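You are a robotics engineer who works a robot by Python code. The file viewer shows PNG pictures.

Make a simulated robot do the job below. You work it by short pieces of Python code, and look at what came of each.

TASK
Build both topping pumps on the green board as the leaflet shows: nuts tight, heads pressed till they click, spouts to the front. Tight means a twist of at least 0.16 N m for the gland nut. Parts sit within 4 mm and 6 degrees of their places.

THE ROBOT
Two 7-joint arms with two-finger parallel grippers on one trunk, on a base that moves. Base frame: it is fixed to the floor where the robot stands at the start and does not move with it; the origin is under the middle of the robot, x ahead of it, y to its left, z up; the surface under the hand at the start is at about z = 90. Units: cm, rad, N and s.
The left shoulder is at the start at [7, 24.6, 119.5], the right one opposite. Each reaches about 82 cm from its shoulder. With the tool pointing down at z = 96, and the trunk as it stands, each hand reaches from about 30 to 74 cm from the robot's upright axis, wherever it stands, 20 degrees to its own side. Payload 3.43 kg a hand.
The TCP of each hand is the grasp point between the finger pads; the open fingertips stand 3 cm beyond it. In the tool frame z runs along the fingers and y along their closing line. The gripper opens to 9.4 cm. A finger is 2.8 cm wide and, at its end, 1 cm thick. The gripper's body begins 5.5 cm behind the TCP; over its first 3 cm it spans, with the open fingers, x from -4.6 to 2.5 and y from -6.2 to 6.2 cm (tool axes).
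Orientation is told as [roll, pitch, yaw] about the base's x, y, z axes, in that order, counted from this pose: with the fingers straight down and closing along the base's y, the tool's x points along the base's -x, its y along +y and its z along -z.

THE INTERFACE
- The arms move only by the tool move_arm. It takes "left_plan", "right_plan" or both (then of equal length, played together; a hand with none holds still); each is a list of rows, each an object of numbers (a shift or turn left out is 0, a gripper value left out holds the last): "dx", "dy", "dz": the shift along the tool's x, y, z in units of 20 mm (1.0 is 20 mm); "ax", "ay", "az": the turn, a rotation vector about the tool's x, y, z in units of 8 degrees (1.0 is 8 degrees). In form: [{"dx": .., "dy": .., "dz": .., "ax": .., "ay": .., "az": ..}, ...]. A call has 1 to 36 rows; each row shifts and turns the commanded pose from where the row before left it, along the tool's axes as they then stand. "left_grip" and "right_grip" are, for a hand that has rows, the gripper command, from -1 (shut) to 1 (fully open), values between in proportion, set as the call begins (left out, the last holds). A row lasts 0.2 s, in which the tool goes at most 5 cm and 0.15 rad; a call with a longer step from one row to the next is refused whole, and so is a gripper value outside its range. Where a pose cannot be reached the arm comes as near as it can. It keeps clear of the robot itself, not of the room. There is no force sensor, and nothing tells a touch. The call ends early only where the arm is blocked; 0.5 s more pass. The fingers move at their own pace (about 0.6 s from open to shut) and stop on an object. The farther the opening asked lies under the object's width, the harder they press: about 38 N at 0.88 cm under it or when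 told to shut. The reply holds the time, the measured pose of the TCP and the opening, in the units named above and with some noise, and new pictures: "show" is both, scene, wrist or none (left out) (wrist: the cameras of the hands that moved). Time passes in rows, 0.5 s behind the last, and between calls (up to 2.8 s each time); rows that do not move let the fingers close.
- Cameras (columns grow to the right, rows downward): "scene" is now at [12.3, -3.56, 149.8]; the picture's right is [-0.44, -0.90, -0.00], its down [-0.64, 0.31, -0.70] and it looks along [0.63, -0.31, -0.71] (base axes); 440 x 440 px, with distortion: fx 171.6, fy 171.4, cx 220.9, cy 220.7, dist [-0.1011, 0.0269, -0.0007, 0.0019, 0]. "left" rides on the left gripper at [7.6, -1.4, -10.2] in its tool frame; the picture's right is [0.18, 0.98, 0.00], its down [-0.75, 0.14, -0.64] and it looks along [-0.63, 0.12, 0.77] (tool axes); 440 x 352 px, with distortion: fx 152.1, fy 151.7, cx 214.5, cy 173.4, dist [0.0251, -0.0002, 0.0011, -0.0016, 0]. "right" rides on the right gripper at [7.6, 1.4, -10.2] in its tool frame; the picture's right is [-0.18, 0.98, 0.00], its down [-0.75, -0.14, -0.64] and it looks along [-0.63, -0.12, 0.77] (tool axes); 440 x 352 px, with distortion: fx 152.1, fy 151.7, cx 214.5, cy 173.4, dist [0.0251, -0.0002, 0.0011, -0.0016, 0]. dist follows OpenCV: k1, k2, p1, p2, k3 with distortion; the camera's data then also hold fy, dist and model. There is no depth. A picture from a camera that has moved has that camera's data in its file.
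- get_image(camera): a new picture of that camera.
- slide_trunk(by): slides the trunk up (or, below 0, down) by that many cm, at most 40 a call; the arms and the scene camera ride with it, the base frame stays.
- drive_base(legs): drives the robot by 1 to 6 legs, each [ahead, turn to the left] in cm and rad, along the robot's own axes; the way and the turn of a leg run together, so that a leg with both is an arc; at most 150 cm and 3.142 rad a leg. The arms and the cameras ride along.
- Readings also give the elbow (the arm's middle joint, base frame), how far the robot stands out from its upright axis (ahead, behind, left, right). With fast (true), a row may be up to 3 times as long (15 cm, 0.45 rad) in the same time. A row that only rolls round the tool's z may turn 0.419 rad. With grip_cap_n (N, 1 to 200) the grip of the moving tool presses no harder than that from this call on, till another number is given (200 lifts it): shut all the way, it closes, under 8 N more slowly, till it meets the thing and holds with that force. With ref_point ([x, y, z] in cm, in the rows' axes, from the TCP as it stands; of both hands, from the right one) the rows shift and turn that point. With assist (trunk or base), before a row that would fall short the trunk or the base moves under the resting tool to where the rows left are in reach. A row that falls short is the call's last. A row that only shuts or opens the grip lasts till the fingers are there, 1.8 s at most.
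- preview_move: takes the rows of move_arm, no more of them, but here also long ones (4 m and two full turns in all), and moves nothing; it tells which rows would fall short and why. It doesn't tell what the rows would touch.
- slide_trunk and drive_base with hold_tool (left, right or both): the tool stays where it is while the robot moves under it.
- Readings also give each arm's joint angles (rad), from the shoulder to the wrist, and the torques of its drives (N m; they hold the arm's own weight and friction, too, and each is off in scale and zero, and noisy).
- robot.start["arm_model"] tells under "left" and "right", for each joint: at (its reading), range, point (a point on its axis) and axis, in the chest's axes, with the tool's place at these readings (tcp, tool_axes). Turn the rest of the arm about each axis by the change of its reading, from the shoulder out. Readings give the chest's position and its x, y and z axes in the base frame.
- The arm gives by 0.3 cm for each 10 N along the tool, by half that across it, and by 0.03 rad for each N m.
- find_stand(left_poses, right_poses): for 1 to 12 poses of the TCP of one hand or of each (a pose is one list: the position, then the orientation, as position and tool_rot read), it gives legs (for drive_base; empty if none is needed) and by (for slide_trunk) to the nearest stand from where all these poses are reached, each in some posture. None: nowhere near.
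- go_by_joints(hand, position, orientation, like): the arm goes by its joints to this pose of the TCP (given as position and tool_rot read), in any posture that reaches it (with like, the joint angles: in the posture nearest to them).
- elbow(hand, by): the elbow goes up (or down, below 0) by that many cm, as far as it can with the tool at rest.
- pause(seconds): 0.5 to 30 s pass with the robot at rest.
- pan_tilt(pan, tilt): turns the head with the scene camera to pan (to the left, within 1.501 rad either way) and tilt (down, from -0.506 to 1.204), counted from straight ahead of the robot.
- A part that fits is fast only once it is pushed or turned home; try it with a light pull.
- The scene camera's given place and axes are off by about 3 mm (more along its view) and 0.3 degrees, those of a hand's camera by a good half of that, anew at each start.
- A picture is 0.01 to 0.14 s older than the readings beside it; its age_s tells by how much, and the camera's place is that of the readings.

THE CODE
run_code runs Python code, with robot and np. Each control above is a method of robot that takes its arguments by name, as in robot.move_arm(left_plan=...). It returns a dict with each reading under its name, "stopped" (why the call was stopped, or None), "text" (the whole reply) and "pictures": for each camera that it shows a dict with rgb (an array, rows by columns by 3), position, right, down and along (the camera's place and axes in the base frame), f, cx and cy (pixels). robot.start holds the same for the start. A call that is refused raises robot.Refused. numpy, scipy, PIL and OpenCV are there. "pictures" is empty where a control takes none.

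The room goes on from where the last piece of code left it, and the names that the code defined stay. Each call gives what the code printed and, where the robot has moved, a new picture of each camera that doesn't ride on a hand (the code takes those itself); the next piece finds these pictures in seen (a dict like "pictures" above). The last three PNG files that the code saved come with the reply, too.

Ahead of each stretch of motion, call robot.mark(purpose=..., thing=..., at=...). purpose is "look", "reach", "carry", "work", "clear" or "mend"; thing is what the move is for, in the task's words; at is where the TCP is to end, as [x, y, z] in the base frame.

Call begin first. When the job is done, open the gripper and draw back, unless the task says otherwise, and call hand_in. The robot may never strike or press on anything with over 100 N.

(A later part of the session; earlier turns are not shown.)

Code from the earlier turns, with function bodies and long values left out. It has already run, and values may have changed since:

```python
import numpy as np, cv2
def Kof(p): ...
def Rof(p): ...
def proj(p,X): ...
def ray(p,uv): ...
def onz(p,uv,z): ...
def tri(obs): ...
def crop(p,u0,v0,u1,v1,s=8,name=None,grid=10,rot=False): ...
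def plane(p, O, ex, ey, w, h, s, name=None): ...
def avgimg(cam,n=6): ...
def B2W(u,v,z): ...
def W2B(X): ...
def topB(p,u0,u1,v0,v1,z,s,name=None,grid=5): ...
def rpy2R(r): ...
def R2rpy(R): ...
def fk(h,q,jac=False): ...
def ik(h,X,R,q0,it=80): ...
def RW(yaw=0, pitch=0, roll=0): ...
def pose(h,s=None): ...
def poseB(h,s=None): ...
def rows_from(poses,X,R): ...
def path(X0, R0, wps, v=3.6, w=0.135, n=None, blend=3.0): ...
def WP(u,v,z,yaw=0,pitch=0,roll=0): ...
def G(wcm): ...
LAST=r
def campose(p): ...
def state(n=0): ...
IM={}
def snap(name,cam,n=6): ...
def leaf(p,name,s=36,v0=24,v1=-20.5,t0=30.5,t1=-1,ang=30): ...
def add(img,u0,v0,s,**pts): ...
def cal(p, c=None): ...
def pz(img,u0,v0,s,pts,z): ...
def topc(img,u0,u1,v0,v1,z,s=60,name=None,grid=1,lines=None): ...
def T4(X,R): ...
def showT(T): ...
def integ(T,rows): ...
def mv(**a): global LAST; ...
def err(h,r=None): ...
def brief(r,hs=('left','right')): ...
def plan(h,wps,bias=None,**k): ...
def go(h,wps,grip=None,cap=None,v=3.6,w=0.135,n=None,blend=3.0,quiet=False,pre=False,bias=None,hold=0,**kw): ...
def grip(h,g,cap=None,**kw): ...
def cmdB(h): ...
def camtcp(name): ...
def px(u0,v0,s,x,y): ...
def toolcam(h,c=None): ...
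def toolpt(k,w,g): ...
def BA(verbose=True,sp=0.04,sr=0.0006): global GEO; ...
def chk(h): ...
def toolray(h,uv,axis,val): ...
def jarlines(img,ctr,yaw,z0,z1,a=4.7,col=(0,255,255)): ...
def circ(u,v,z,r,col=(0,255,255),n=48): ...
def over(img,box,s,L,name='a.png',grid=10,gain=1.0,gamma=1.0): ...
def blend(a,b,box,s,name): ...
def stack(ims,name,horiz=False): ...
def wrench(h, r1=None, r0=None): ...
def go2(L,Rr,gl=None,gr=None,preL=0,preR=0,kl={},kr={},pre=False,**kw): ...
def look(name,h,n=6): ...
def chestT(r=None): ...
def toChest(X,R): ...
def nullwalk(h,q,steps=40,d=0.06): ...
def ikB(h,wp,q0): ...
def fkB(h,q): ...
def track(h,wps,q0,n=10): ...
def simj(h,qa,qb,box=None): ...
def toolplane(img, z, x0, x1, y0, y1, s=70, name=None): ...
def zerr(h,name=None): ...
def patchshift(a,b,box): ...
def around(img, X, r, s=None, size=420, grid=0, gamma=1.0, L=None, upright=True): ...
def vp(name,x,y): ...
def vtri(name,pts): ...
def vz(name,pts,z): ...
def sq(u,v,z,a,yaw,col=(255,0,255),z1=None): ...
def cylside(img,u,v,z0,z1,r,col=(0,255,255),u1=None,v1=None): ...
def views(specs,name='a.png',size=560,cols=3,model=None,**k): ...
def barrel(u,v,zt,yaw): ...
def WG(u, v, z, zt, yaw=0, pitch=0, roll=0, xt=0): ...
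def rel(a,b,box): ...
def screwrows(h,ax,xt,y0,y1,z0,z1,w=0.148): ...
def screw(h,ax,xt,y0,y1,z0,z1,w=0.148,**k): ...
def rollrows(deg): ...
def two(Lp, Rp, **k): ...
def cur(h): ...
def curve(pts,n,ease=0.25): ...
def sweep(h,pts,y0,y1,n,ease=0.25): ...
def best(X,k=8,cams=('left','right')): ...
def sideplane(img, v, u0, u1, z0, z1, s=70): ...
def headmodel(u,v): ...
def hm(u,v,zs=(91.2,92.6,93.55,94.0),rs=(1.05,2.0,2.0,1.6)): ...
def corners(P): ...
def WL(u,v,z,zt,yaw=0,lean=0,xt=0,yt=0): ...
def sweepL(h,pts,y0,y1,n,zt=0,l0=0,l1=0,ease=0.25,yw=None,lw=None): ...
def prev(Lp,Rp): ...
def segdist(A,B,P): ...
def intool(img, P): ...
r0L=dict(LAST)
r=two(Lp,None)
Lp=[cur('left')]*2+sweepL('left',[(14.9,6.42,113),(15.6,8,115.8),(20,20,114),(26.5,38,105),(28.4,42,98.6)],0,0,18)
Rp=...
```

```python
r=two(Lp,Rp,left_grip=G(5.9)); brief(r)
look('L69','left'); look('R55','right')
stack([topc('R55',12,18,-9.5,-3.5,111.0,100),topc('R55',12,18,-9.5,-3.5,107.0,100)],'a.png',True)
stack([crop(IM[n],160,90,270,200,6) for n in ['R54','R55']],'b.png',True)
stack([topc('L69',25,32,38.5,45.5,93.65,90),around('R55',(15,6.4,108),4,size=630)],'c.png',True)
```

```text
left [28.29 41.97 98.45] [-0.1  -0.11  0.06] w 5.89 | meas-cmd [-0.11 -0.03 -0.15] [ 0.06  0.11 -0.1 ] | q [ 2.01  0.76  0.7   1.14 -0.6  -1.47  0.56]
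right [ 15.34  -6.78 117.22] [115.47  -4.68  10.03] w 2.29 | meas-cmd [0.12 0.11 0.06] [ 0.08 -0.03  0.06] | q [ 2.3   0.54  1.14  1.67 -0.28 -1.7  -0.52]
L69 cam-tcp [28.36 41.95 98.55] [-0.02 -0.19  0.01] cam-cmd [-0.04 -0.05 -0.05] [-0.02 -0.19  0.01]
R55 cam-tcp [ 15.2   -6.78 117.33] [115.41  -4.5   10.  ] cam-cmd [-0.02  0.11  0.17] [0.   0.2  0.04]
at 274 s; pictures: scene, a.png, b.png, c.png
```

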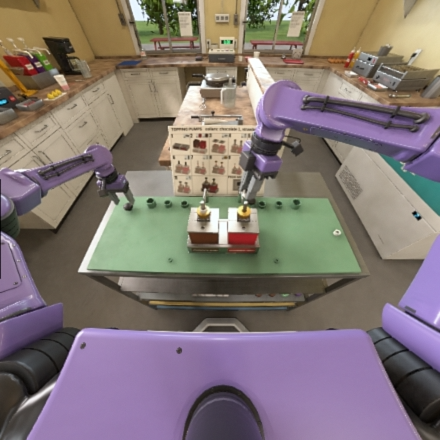

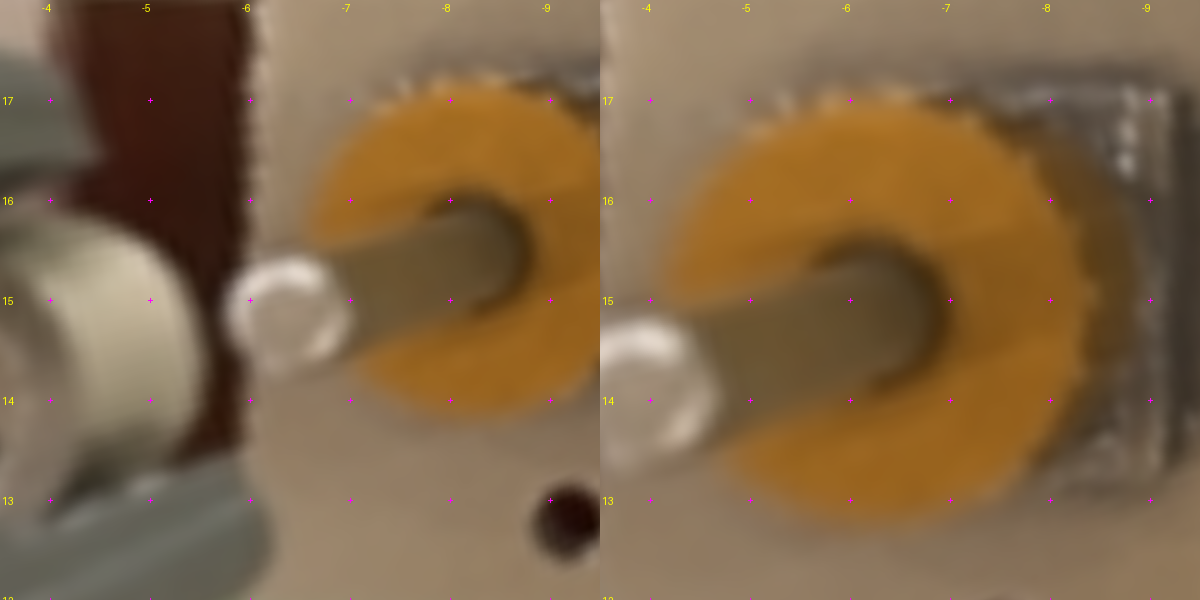

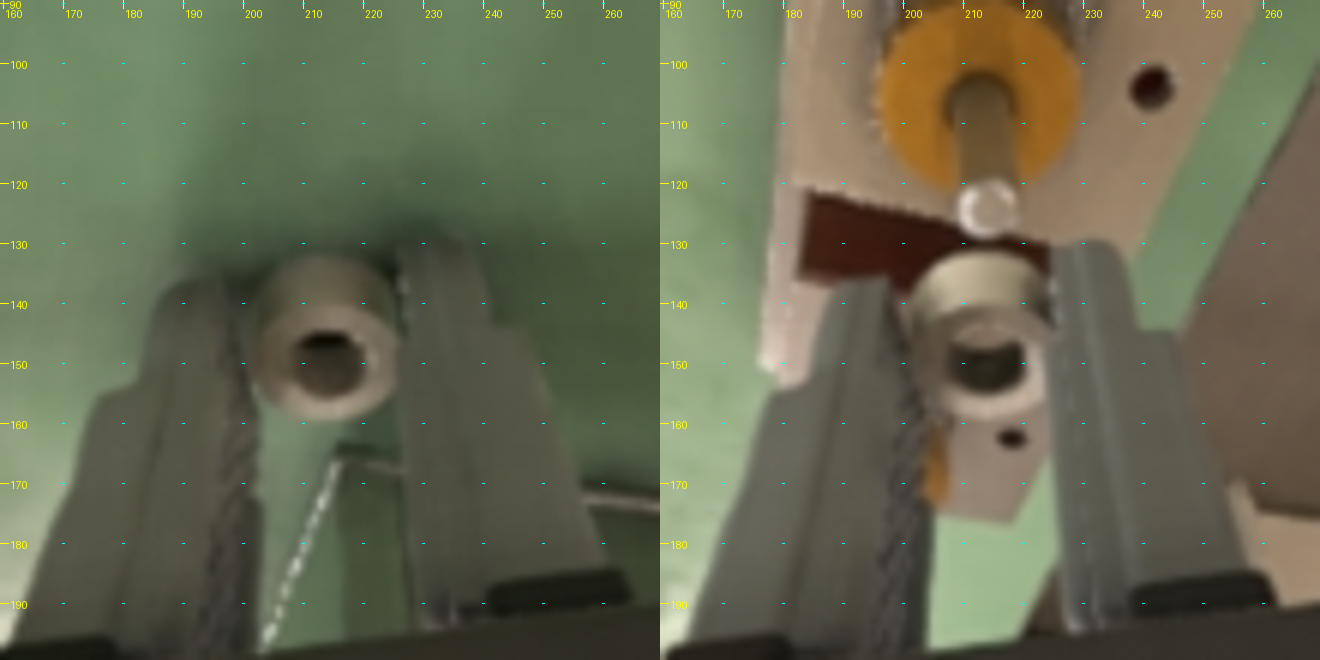

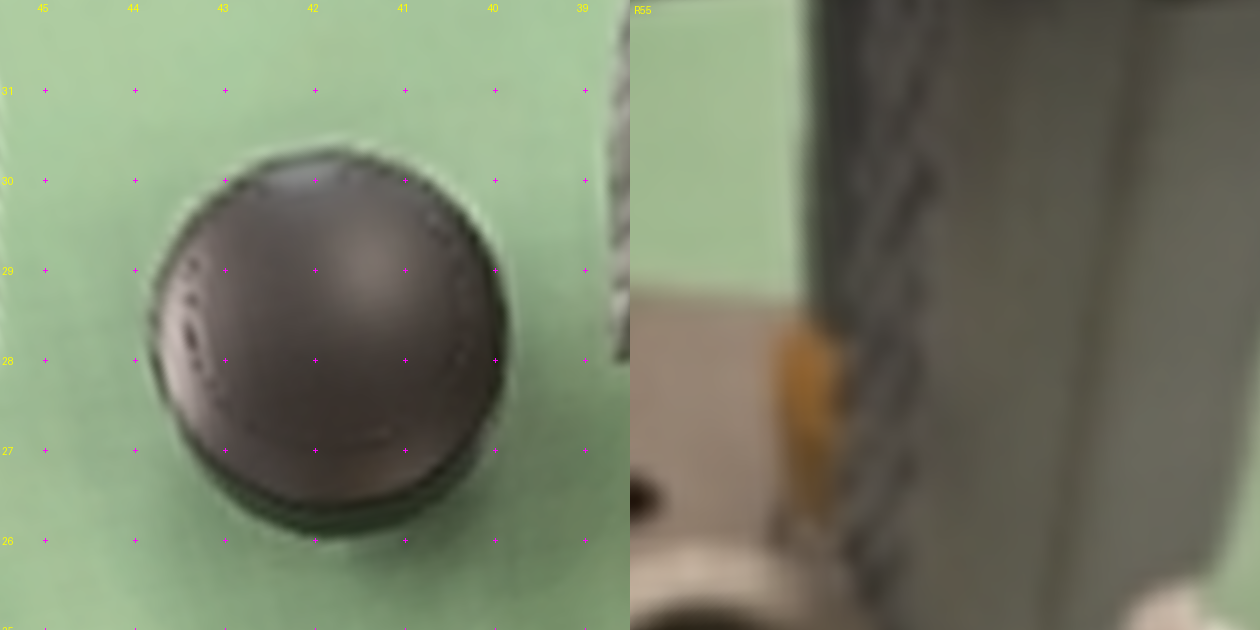

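```python
r0R=dict(LAST)
Rp=sweepL('right',[(14.93,-6.52,112.9),(14.93,-6.52,111.0)],115,115,6,zt=2.2,l0=11,l1=11,ease=0)
r=two(None,Rp); brief(r,('right',)); print(wrench('right',LAST,r0R))
look('R56','right')
stack([crop(IM[n],160,90,270,200,6) for n in ['R55','R56']],'b.png',True)
```

```text
right [ 15.16  -6.83 113.14] [115.17  -4.55  10.03] w 2.29 | meas-cmd [ 0.05  0.07 -0.02] [ 0.05 -0.1  -0.24] | q [ 2.25  0.56  1.11  1.74 -0.38 -1.59 -0.55]
(array([3.8, 2.3, 1.5]), array([-0.52,  0.82,  0.2 ]))
R56 cam-tcp [ 15.04  -6.81 113.16] [115.29  -4.54  10.  ] cam-cmd [-0.07  0.09  0.  ] [-0.12  0.16  0.04]
at 276 s; pictures: scene, b.png
```

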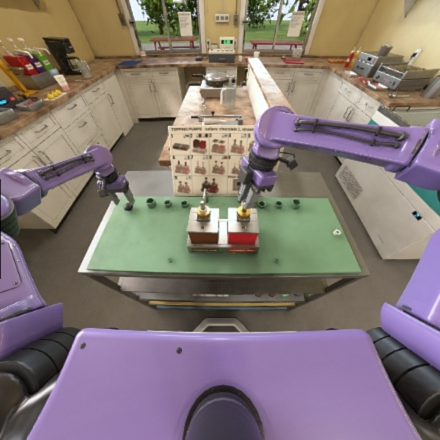

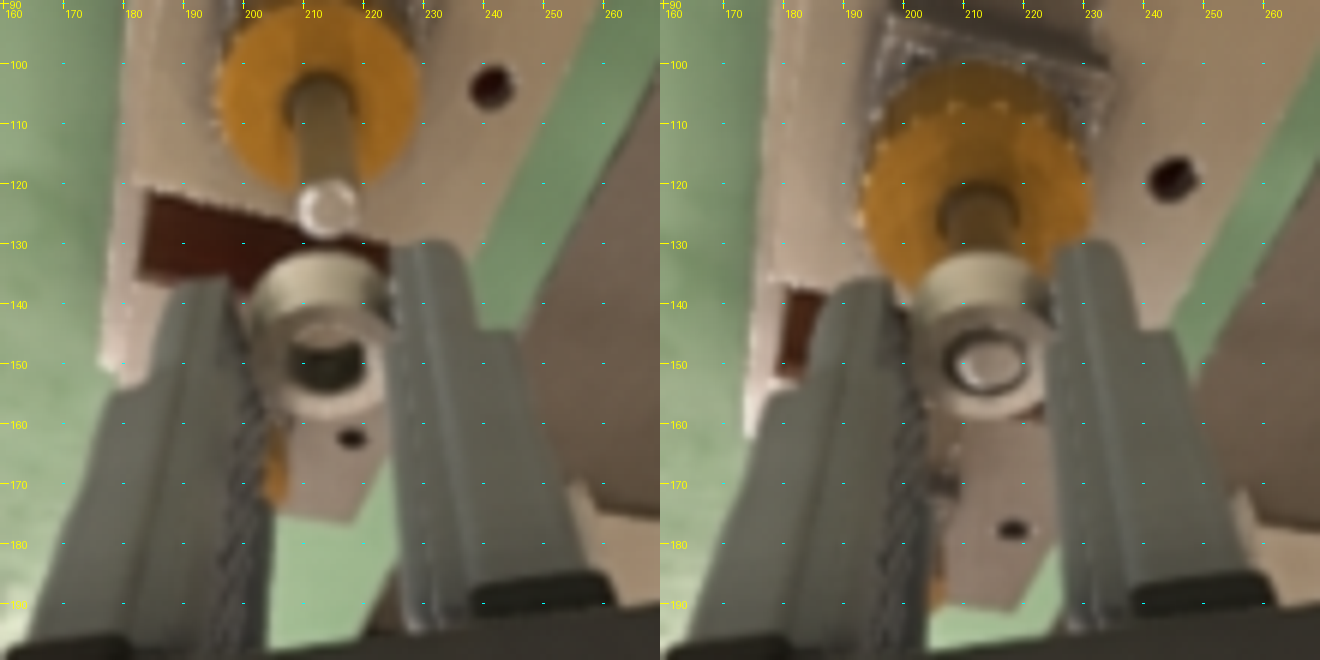

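```python
r0R=dict(LAST)
Rp=sweepL('right',[(14.98,-6.5,108.22)],115,115,5,zt=2.2,l0=11,l1=11,ease=0.2)
r=two(None,Rp); brief(r,('right',)); print(wrench('right',LAST,r0R))
look('R57','right')
views([('R57',(14.92,-6.3,108.5),4)],'a.png',size=700,cols=1,model=lambda i:circ(14.92,-6.3,107.0,2.1)+circ(14.92,-6.3,107.0,1.23,(255,0,0))+circ(14.92,-6.3,111,0.45,(255,0,0)))
Rp=[cur('right')]*2+sweepL('right',[(14.98,-6.5,110.6),(15.2,-8.3,113.3),(15.8,-20,111),(16.4,-41,101.5),(16.46,-46.2,95.6)],115,90,18,zt=2.2,l0=11,l1=0,yw=(0.2,0.9),lw=(0.2,0.9))
for P in Rp[:10]: c=corners(P); print(np.round(W2B(P[0]),1),c['tip1'],c['tip2'])
prev(None,Rp)
```

```text
right [ 15.28  -6.58 110.51] [115.17  -4.55  10.03] w 2.29 | meas-cmd [0.12 0.3  0.13] [ 0.05 -0.1  -0.24] | q [ 2.2   0.56  1.1   1.76 -0.46 -1.53 -0.56]
(array([2. , 0.8, 0.1]), array([-0.14,  0.44,  0.08]))
R57 cam-tcp [ 15.13  -6.76 110.54] [115.39  -4.56   9.98] cam-cmd [-0.03  0.12  0.16] [-0.02  0.14  0.02]
[ 15.2  -6.9 110.4] [15.5, -7.6, 107.2] [14.3, -5.1, 107.7]
[ 15.2  -6.9 110.4] [15.5, -7.6, 107.2] [14.3, -5.1, 107.7]
[ 15.2  -6.9 112.4] [15.5, -7.6, 109.2] [14.3, -5.1, 109.8]
[ 15.3  -7.6 114.6] [15.6, -8.3, 111.4] [14.4, -5.8, 111.9]
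[ 15.4  -9.2 115.4] [15.8, -10.0, 112.2] [14.6, -7.5, 112.8]
[ 15.6 -11.3 115.2] [15.9, -12.1, 112.0] [14.8, -9.6, 112.5]
[ 15.7 -14.  114.7] [16.0, -14.9, 111.5] [15.0, -12.3, 112.0]
[ 15.8 -17.2 114. ] [16.1, -18.0, 110.8] [15.2, -15.4, 111.2]
[ 15.9 -20.3 113.2] [16.2, -21.3, 110.0] [15.3, -18.6, 110.4]
[ 16.  -23.4 112.3] [16.3, -24.4, 109.1] [15.5, -21.8, 109.5]
right 20 max step 3.43 cm 0.038 rad
every row is in reach
at 277 s; pictures: scene, a.png
```

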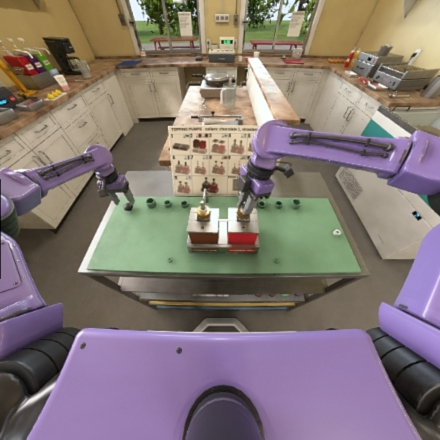

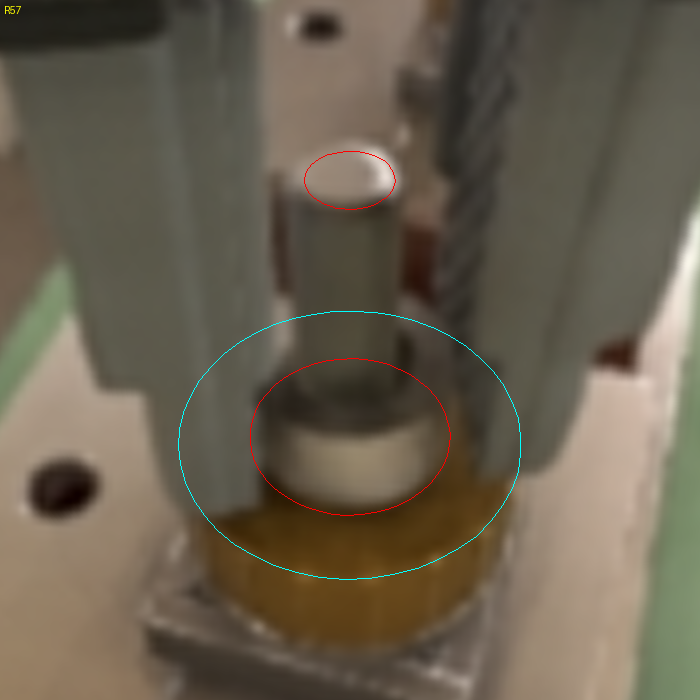

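```python
robot.mark(purpose='reach',thing='second collar for the strawberry pump',at=list(map(float,WP(16.46,-46.2,94.45)[0])))
r=two(None,Rp,right_grip=G(4.4)); brief(r,('right',))
look('R58','right'); snap('S15','scene',12)
topc('R58',13,20,-49.5,-42.5,92.5,90,'a.png')
views([('S15',(15,0,106),10)],'b.png',size=800,cols=1)
```

```text
right [ 16.43 -46.29  97.62] [90.09 -0.23  0.29] w 4.43 | meas-cmd [-0.03 -0.09 -0.18] [0.29 0.23 0.09] | q [ 2.23  1.35  0.74  1.67 -0.95 -1.65 -0.82]
R58 cam-tcp [ 16.32 -46.23  97.7 ] [90.2  -0.14  0.32] cam-cmd [-0.14 -0.03 -0.1 ] [ 0.2  -0.14  0.32]
at 282 s; pictures: scene, a.png, b.png
```

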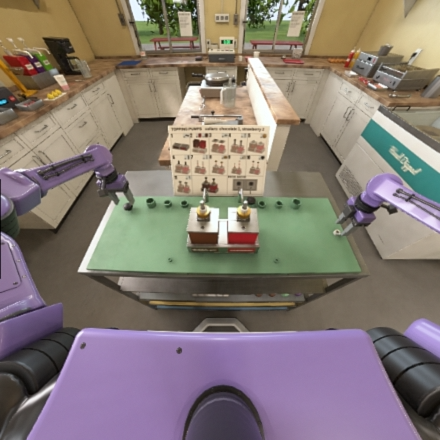

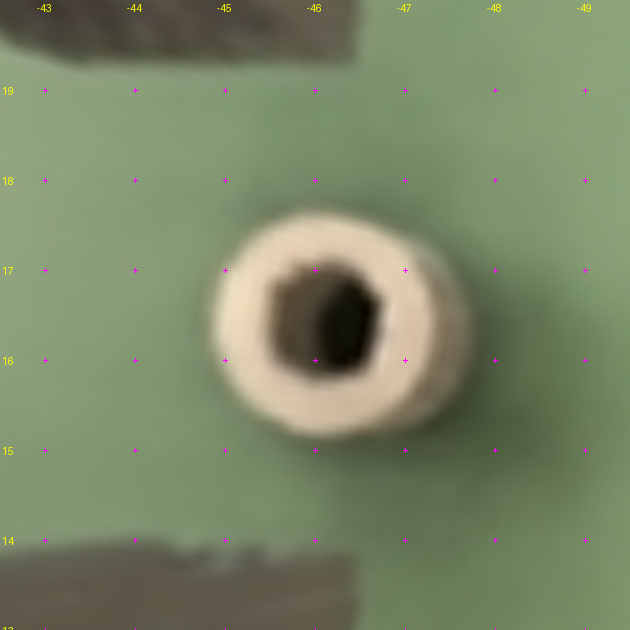

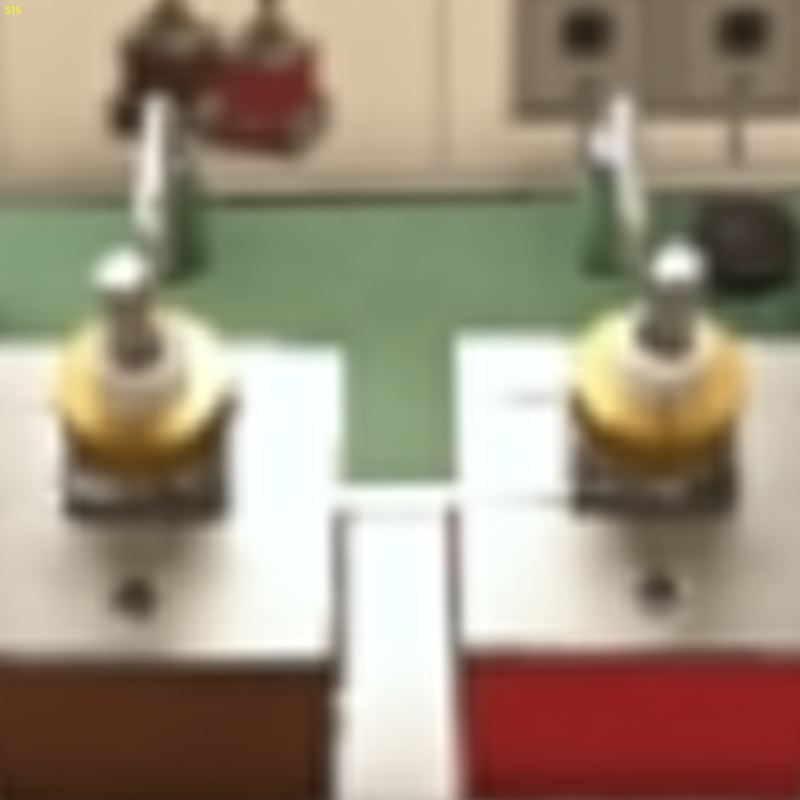

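```python
Rp=sweepL('right',[(16.52,-46.12,94.6)],90,90,5)
Lp=sweepL('left',[(28.38,41.9,95.4)],0,0,5)
r=two(Lp,Rp); brief(r)
r=mv(right_plan=[{},{},{},{},{}],right_grip=-1,grip_cap_n=12); brief(r,('right',))
look('R59','right'); look('L70','left')
stack([topc('R59',13.5,19.5,-49,-43,92.5,100),topc('L70',25.3,31.3,39,45,93.65,100)],'a.png',True)
stack([crop(IM[n],160,90,270,200,6) for n in ['R59','L70']],'b.png',True)
```

```text
left [28.41 42.   95.34] [-0.1  -0.11  0.06] w 5.89 | meas-cmd [ 0.03  0.1  -0.06] [ 0.06  0.11 -0.1 ] | q [ 1.95  0.75  0.69  1.13 -0.62 -1.4   0.53]
right [ 16.55 -46.14  94.53] [90.15 -0.17  0.4 ] w 4.43 | meas-cmd [ 0.03 -0.02 -0.07] [0.4  0.17 0.14] | q [ 2.16  1.32  0.72  1.66 -1.   -1.53 -0.86]
right [ 16.56 -46.1   94.58] [90.14 -0.17  0.06] w 2.28 | meas-cmd [ 0.04  0.02 -0.02] [0.06 0.17 0.14] | q [ 2.17  1.32  0.71  1.66 -1.   -1.53 -0.86]
R59 cam-tcp [ 16.44 -46.04  94.6 ] [90.13 -0.04  0.15] cam-cmd [-0.08  0.08  0.  ] [ 0.13 -0.04  0.15]
L70 cam-tcp [28.36 42.02 95.19] [-0.04 -0.15  0.19] cam-cmd [-0.02  0.12 -0.21] [-0.04 -0.15  0.19]
at 286 s; pictures: scene, a.png, b.png
```

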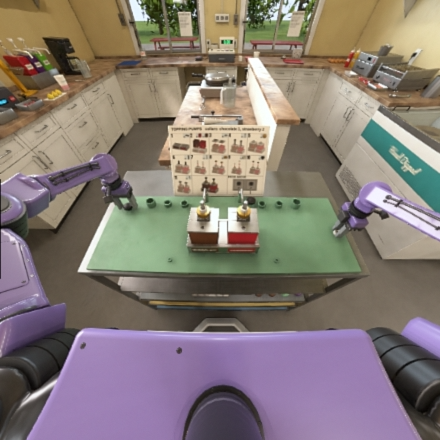

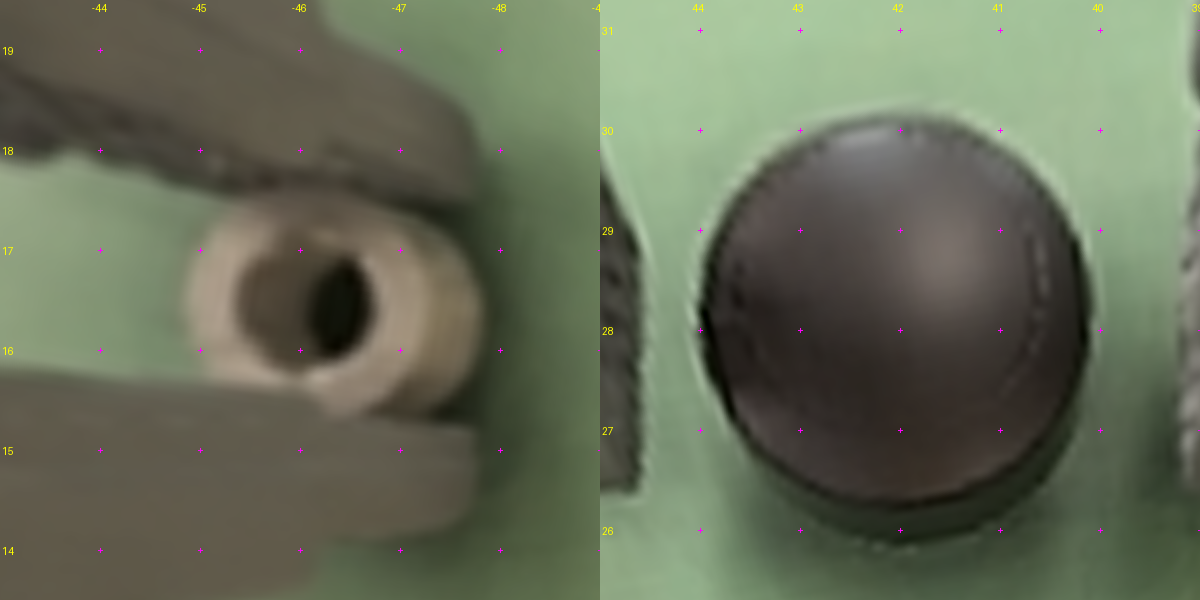

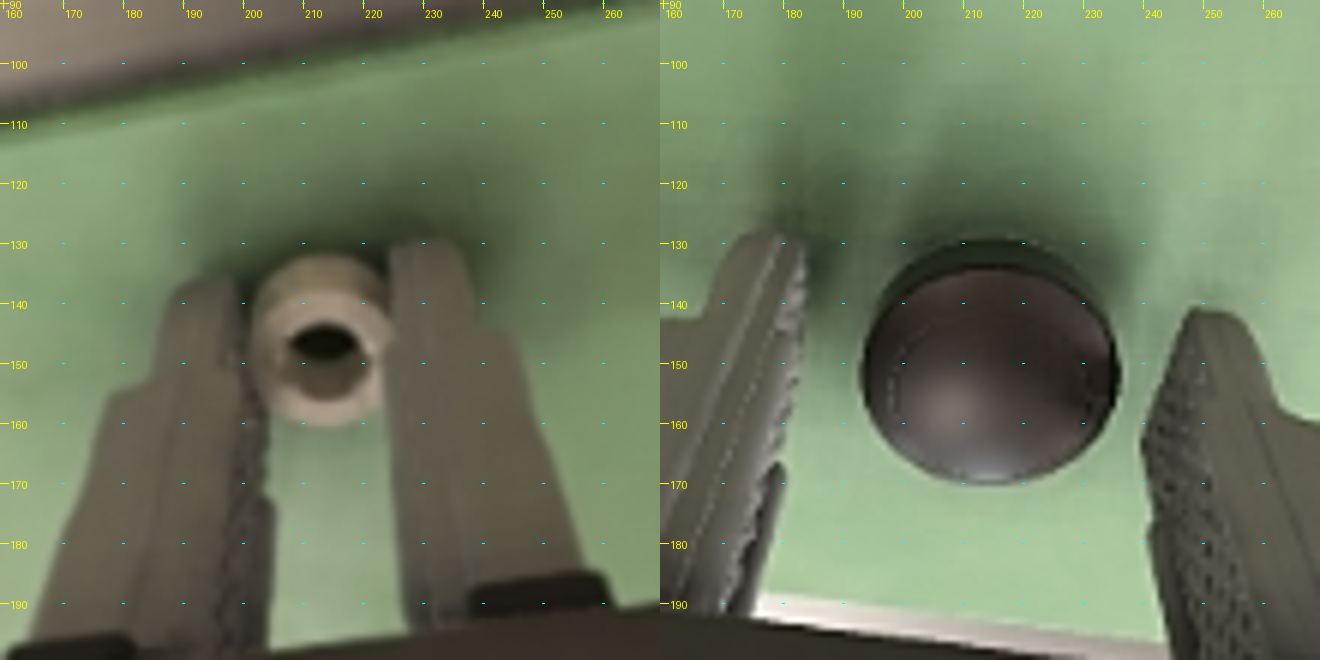

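```python
robot.mark(purpose='carry',thing='second collar for the strawberry pump',at=list(map(float,WP(14.92,-6.42,111.5)[0])))
Rp=sweepL('right',[(16.4,-45,99),(15.8,-30,111),(15.2,-14,117),(14.9,-6.42,117.6)],90,90,17)
r=two(None,Rp); brief(r,('right',))
look('R60','right')
stack([topc('R60',12,18,-9.5,-3.5,111.0,100),topc('R60',12,18,-9.5,-3.5,107.0,100)],'a.png',True)
stack([crop(IM[n],160,90,270,200,6) for n in ['R59','R60']],'b.png',True)
```

```text
right [ 15.2   -6.38 117.72] [90.14 -0.17  0.06] w 2.28 | meas-cmd [0.3  0.04 0.12] [0.06 0.17 0.14] | q [ 2.4   0.42  1.07  1.66 -0.3  -1.74 -0.02]
R60 cam-tcp [ 15.01  -6.45 117.68] [90.06 -0.16  0.03] cam-cmd [ 0.11 -0.03  0.08] [ 0.06 -0.16  0.03]
at 291 s; pictures: scene, a.png, b.png
```

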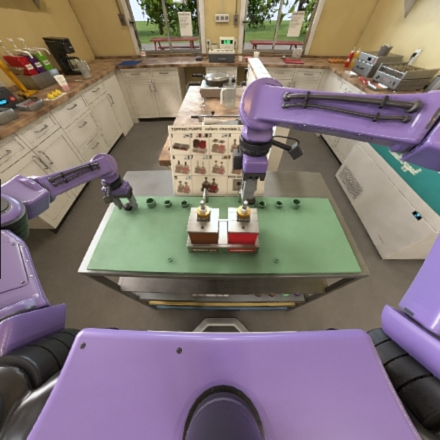

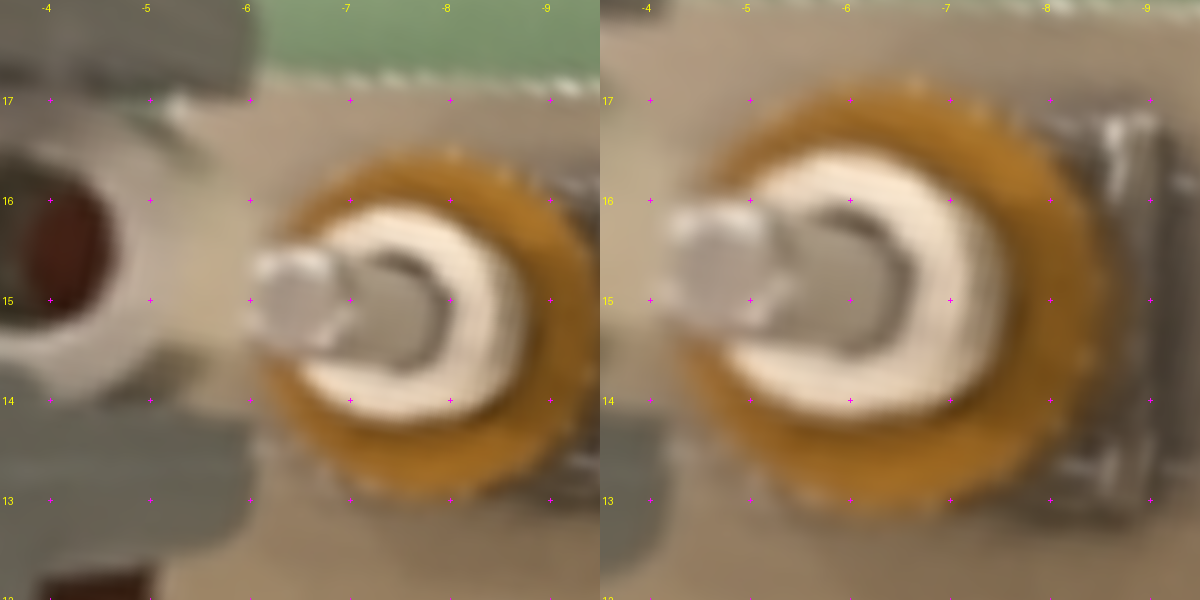

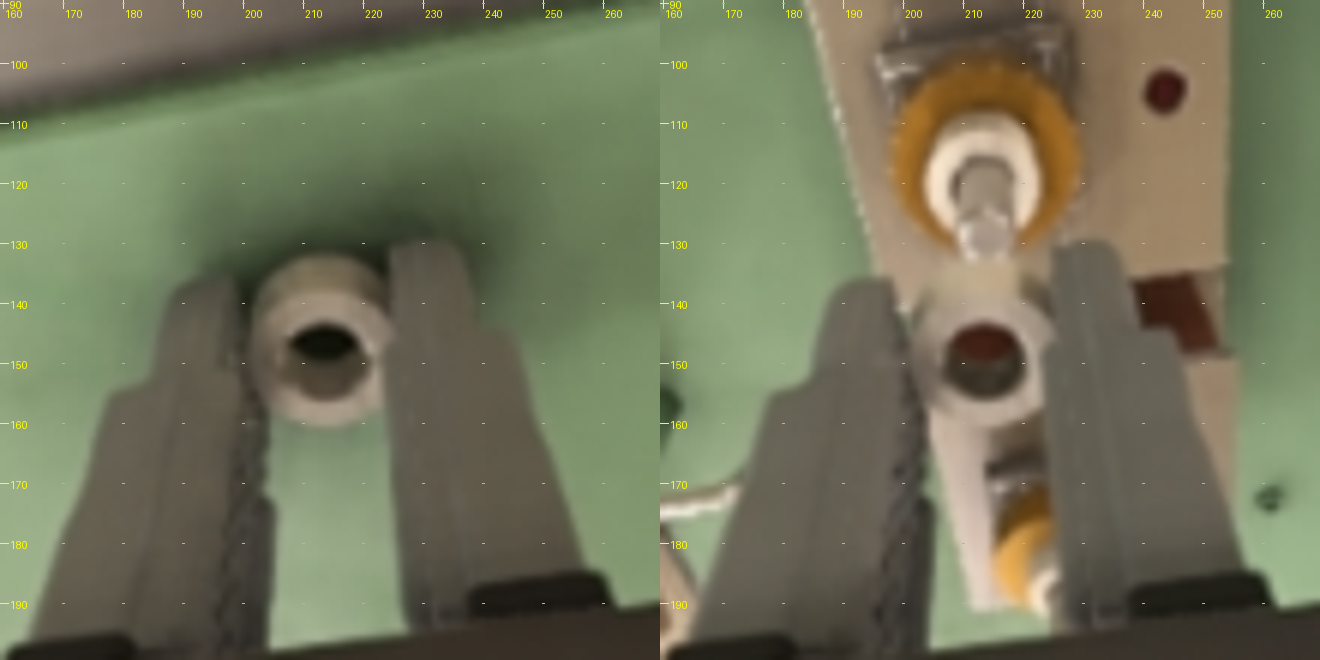

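```python
r0R=dict(LAST)
Rp=sweepL('right',[(14.86,-6.42,115.0),(14.87,-6.42,113.0)],90,90,6,ease=0)
r=two(None,Rp); brief(r,('right',)); print(wrench('right',LAST,r0R))
look('R61','right')
stack([crop(IM[n],160,90,270,200,6) for n in ['R60','R61']],'b.png',True)
```

```text
right [ 14.86  -6.37 113.08] [90.2  -0.17  0.11] w 2.28 | meas-cmd [-0.01  0.05  0.08] [0.11 0.17 0.2 ] | q [ 2.34  0.44  1.04  1.74 -0.42 -1.62 -0.04]
(array([3.1, 2.9, 2.2]), array([-0.69,  0.95,  0.02]))
R61 cam-tcp [ 14.82  -6.4  113.14] [90.23 -0.17  0.17] cam-cmd [-0.05  0.02  0.14] [ 0.23 -0.17  0.17]
at 292 s; pictures: scene, b.png
```

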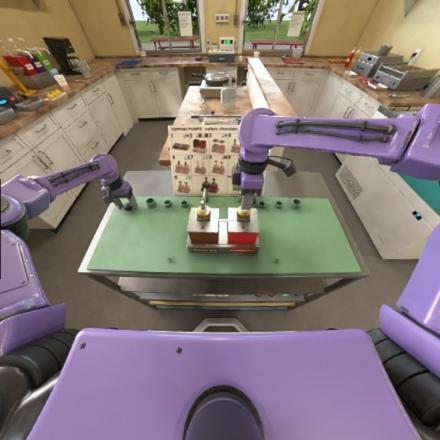

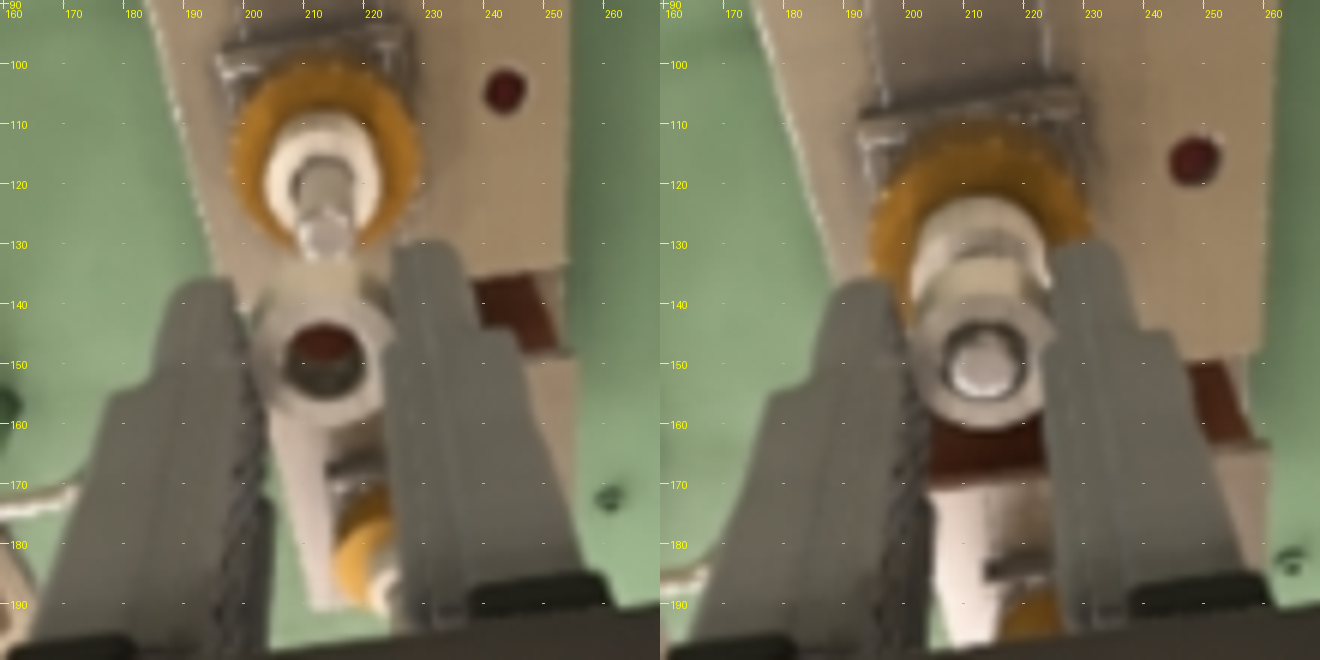

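```python
r0R=dict(LAST)
Rp=sweepL('right',[(14.92,-6.4,111.38)],90,90,3,ease=0.2)
r=two(None,Rp); brief(r,('right',)); print(wrench('right',LAST,r0R))
look('R62','right')
robot.mark(purpose='reach',thing='head for the chocolate pump',at=list(map(float,WP(28.38,41.9,95.4)[0])))
r=mv(left_plan=[{},{},{},{},{}],right_plan=[{},{},{},{},{}],left_grip=-1,right_grip=G(5.8),grip_cap_n=36); brief(r)
look('R63','right'); look('L71','left')
stack([crop(IM[n],160,90,270,200,5) for n in ['R62','R63','L71']],'b.png',True)
toolplane('L71',1.7,-3,3,-3,3,120,'a.png')
```

```text
right [ 14.96  -6.34 111.65] [90.09 -0.    0.17] w 2.28 | meas-cmd [0.04 0.06 0.27] [0.17 0.   0.09] | q [ 2.31  0.44  1.04  1.75 -0.46 -1.59 -0.04]
(array([3.9, 1.7, 3.6]), array([-0.43,  0.49,  0.02]))
R62 cam-tcp [ 14.83  -6.18 111.62] [90.14 -0.06  0.1 ] cam-cmd [-0.09  0.22  0.24] [ 0.14 -0.06  0.1 ]
left [28.41 42.04 95.39] [ 0.02 -0.11  0.06] w 3.84 | meas-cmd [ 0.03  0.14 -0.01] [0.06 0.11 0.02] | q [ 1.93  0.76  0.73  1.12 -0.65 -1.41  0.54]
right [ 14.96  -6.43 111.38] [90.09 -0.    0.17] w 5.79 | meas-cmd [ 0.04 -0.03 -0.  ] [0.17 0.   0.09] | q [ 2.31  0.44  1.04  1.76 -0.47 -1.58 -0.04]
R63 cam-tcp [ 14.9   -6.26 111.48] [90.14 -0.04  0.13] cam-cmd [-0.02  0.14  0.1 ] [ 0.14 -0.04  0.13]
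L71 cam-tcp [28.37 42.06 95.23] [-0.03 -0.17  0.18] cam-cmd [-0.01  0.16 -0.17] [-0.03 -0.17  0.18]
at 295 s; pictures: scene, b.png, a.png
```

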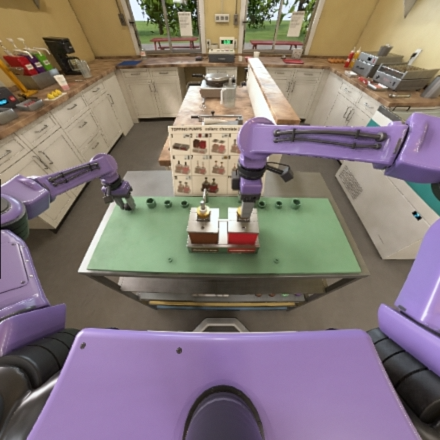

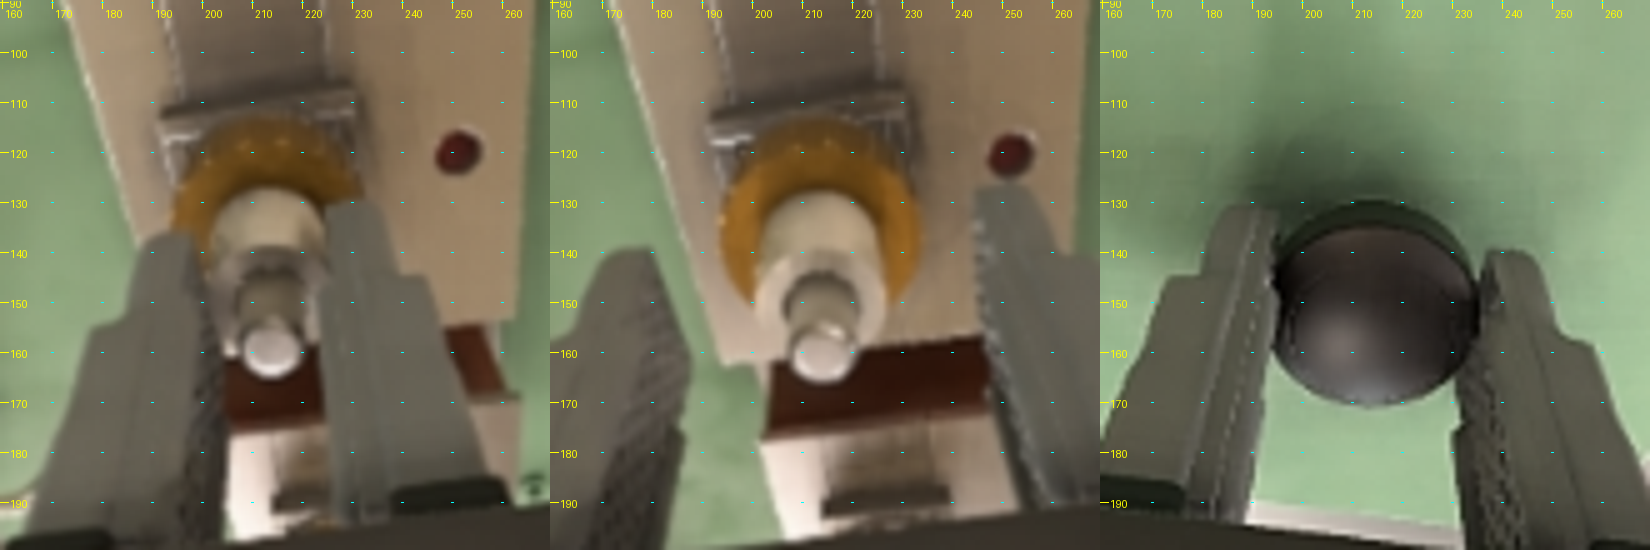

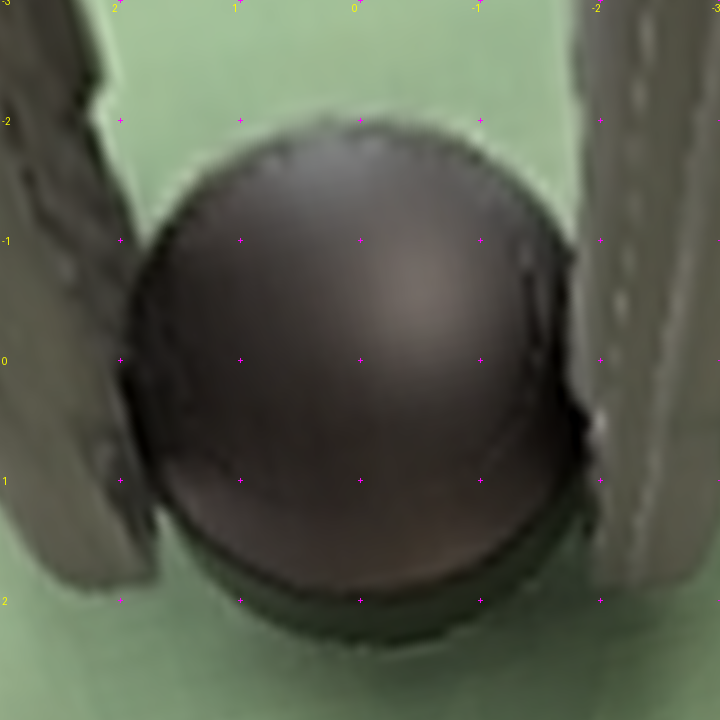

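```python
robot.mark(purpose='carry',thing='head for the chocolate pump',at=list(map(float,WP(14.95,6.42,113.6)[0])))
Lp=sweepL('left',[(28,41,100),(23,28,112),(17,12,118.7),(14.95,6.42,119.3)],0,0,18)
Rp=sweepL('right',[(14.92,-6.4,113.6),(16.5,-7.3,115.8),(25,-11,112),(31.3,-12.15,103),(32.1,-12.15,98.6)],90,90,18)
for P in Rp[:9]: print(np.round(W2B(P[0]),1),end=' ')
prev(Lp,Rp)
r=two(Lp,Rp); brief(r)
look('L72','left'); look('R64','right')
stack([topc('L72',12,18,3.5,9.5,110.95,100),topc('L72',12,18,3.5,9.5,106.95,100)],'a.png',True)
stack([crop(IM[n],160,80,270,190,6) for n in ['L71','L72']],'b.png',True)
topc('R64',27,37,-19,-5,93.62,60,'c.png')
```

```text
[ 14.9  -6.4 112.7] [ 15.   -6.4 114. ] [ 15.8  -6.9 115.4] [ 16.9  -7.5 115.8] [ 18.2  -8.2 115.5] [ 19.8  -9.  114.9] [ 21.7  -9.8 114.1] [ 23.5 -10.5 113. ] [ 25.1 -11.  111.9] left 18 max step 3.43 cm 0.000 rad
right 18 max step 2.26 cm 0.000 rad
every row is in reach
left [ 14.95   6.53 119.11] [ 0.02 -0.11  0.06] w 3.84 | meas-cmd [-0.    0.11 -0.19] [0.06 0.11 0.02] | q [ 2.55  0.29  0.91  1.61 -0.14 -1.66  1.39]
right [ 32.11 -12.13  98.54] [90.26 -0.12  0.11] w 5.79 | meas-cmd [ 0.01  0.02 -0.06] [0.11 0.11 0.26] | q [ 1.83  0.25  0.98  0.99 -0.6  -1.54 -0.51]
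L72 cam-tcp [ 14.98   6.54 119.21] [ 0.05 -0.12  0.17] cam-cmd [ 0.03  0.12 -0.09] [ 0.05 -0.12  0.17]
R64 cam-tcp [ 32.07 -11.97  98.46] [90.21 -0.04 -0.01] cam-cmd [-0.03  0.18 -0.14] [ 0.21 -0.04 -0.01]
at 299 s; pictures: scene, a.png, b.png, c.png
```

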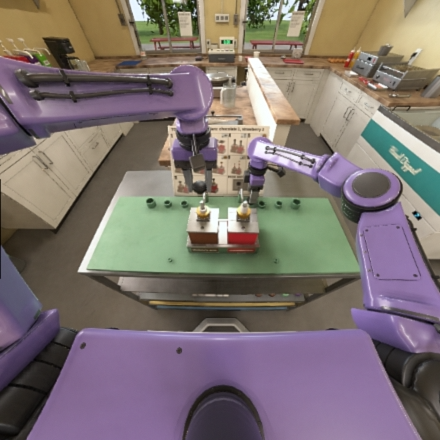

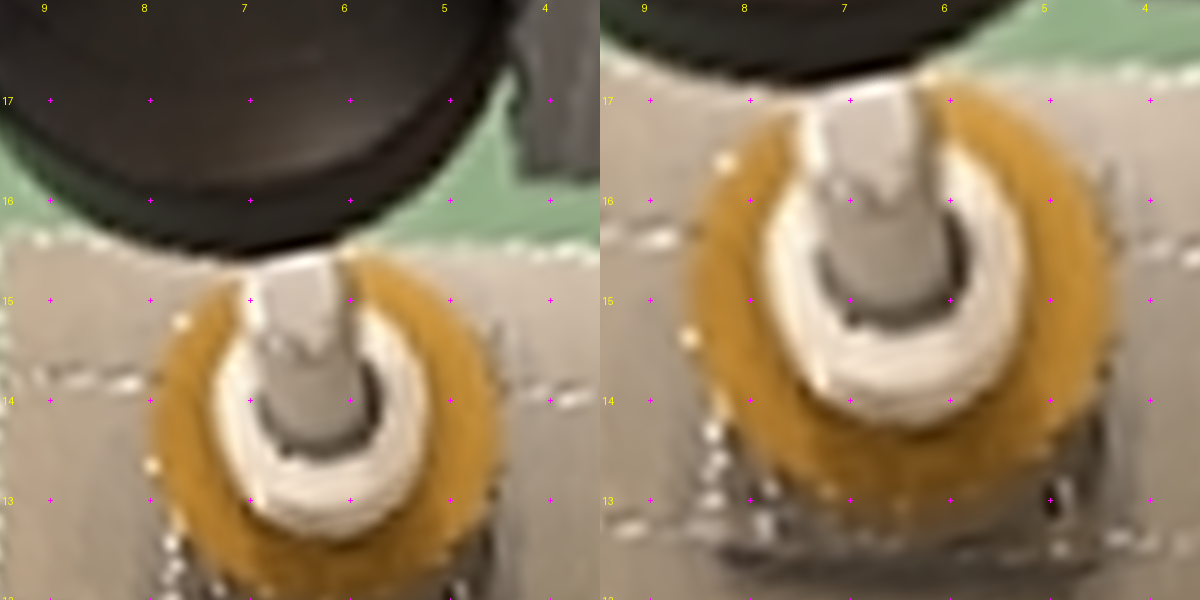

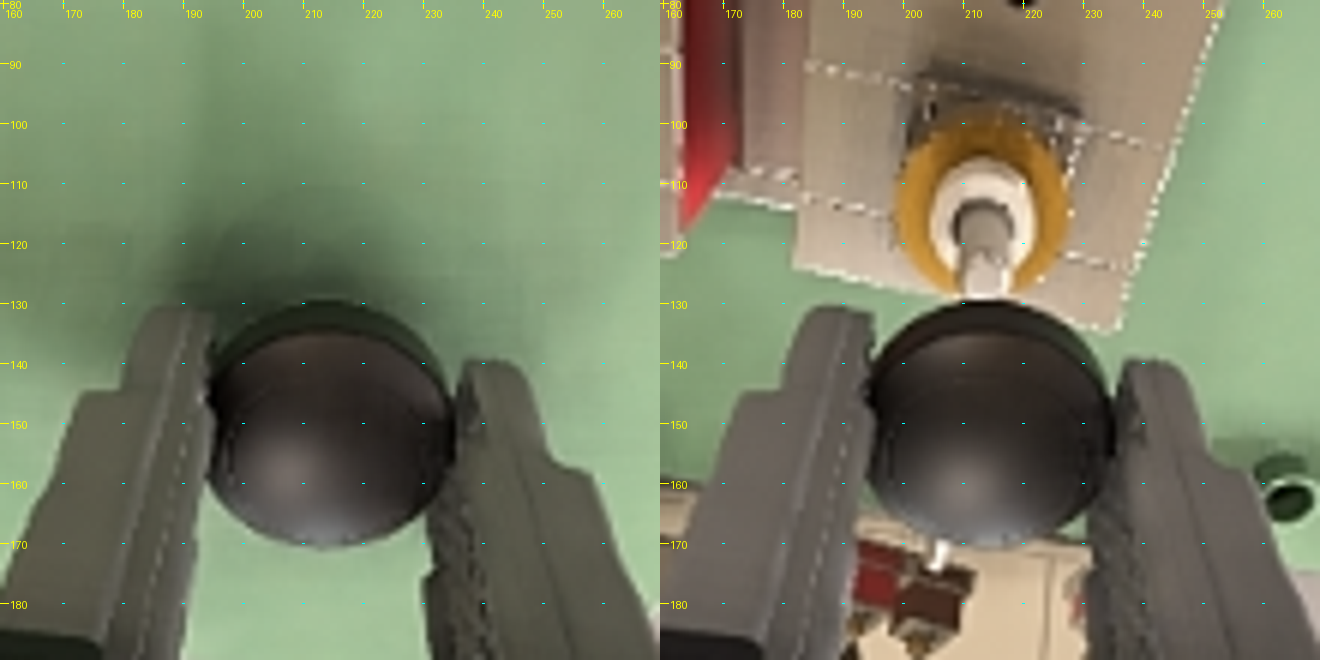

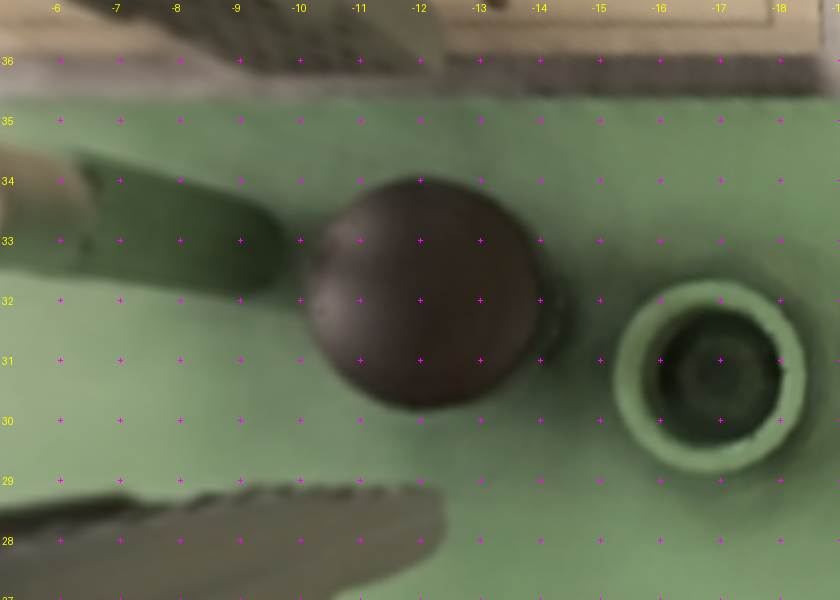

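```python
Lp=sweepL('left',[(14.98,6.38,115.5)],0,0,4,ease=0)
r=two(Lp,None); brief(r,('left',)); r0L=dict(LAST)
look('L73','left'); snap('S16','scene',12)
robot.mark(purpose='work',thing='head for the chocolate pump',at=list(map(float,WP(14.98,6.38,112.5)[0])))
Lp=sweepL('left',[(14.98,6.38,114.2)],0,0,4,ease=0)
r=two(Lp,None); brief(r,('left',)); print(wrench('left',LAST,r0L))
look('L74','left'); snap('S17','scene',12)
stack([crop(IM[n],160,80,270,190,6) for n in ['L73','L74']],'b.png',True)
views([(n,(15,6.4,110),5) for n in ['S16','S17']],'a.png',size=600,cols=2)
```

```text
left [ 14.98   6.59 115.43] [ 0.02 -0.11  0.06] w 3.84 | meas-cmd [ 0.    0.21 -0.07] [0.06 0.11 0.02] | q [ 2.5   0.3   0.9   1.67 -0.24 -1.55  1.38]
L73 cam-tcp [ 15.12   6.48 115.36] [-0.13 -0.12  0.07] cam-cmd [ 0.14  0.1  -0.14] [-0.13 -0.12  0.07]
left [ 14.97   6.43 114.07] [ 0.02 -0.11  0.06] w 3.84 | meas-cmd [-0.01  0.05 -0.13] [0.06 0.11 0.02] | q [ 2.48  0.3   0.89  1.69 -0.26 -1.52  1.37]
(array([0.1, 0.9, 2.3]), array([-0.23, -0.14,  0.  ]))
L74 cam-tcp [ 15.14   6.46 114.13] [-0.14 -0.11  0.06] cam-cmd [ 0.16  0.08 -0.07] [-0.14 -0.11  0.06]
at 301 s; pictures: scene, b.png, a.png
```

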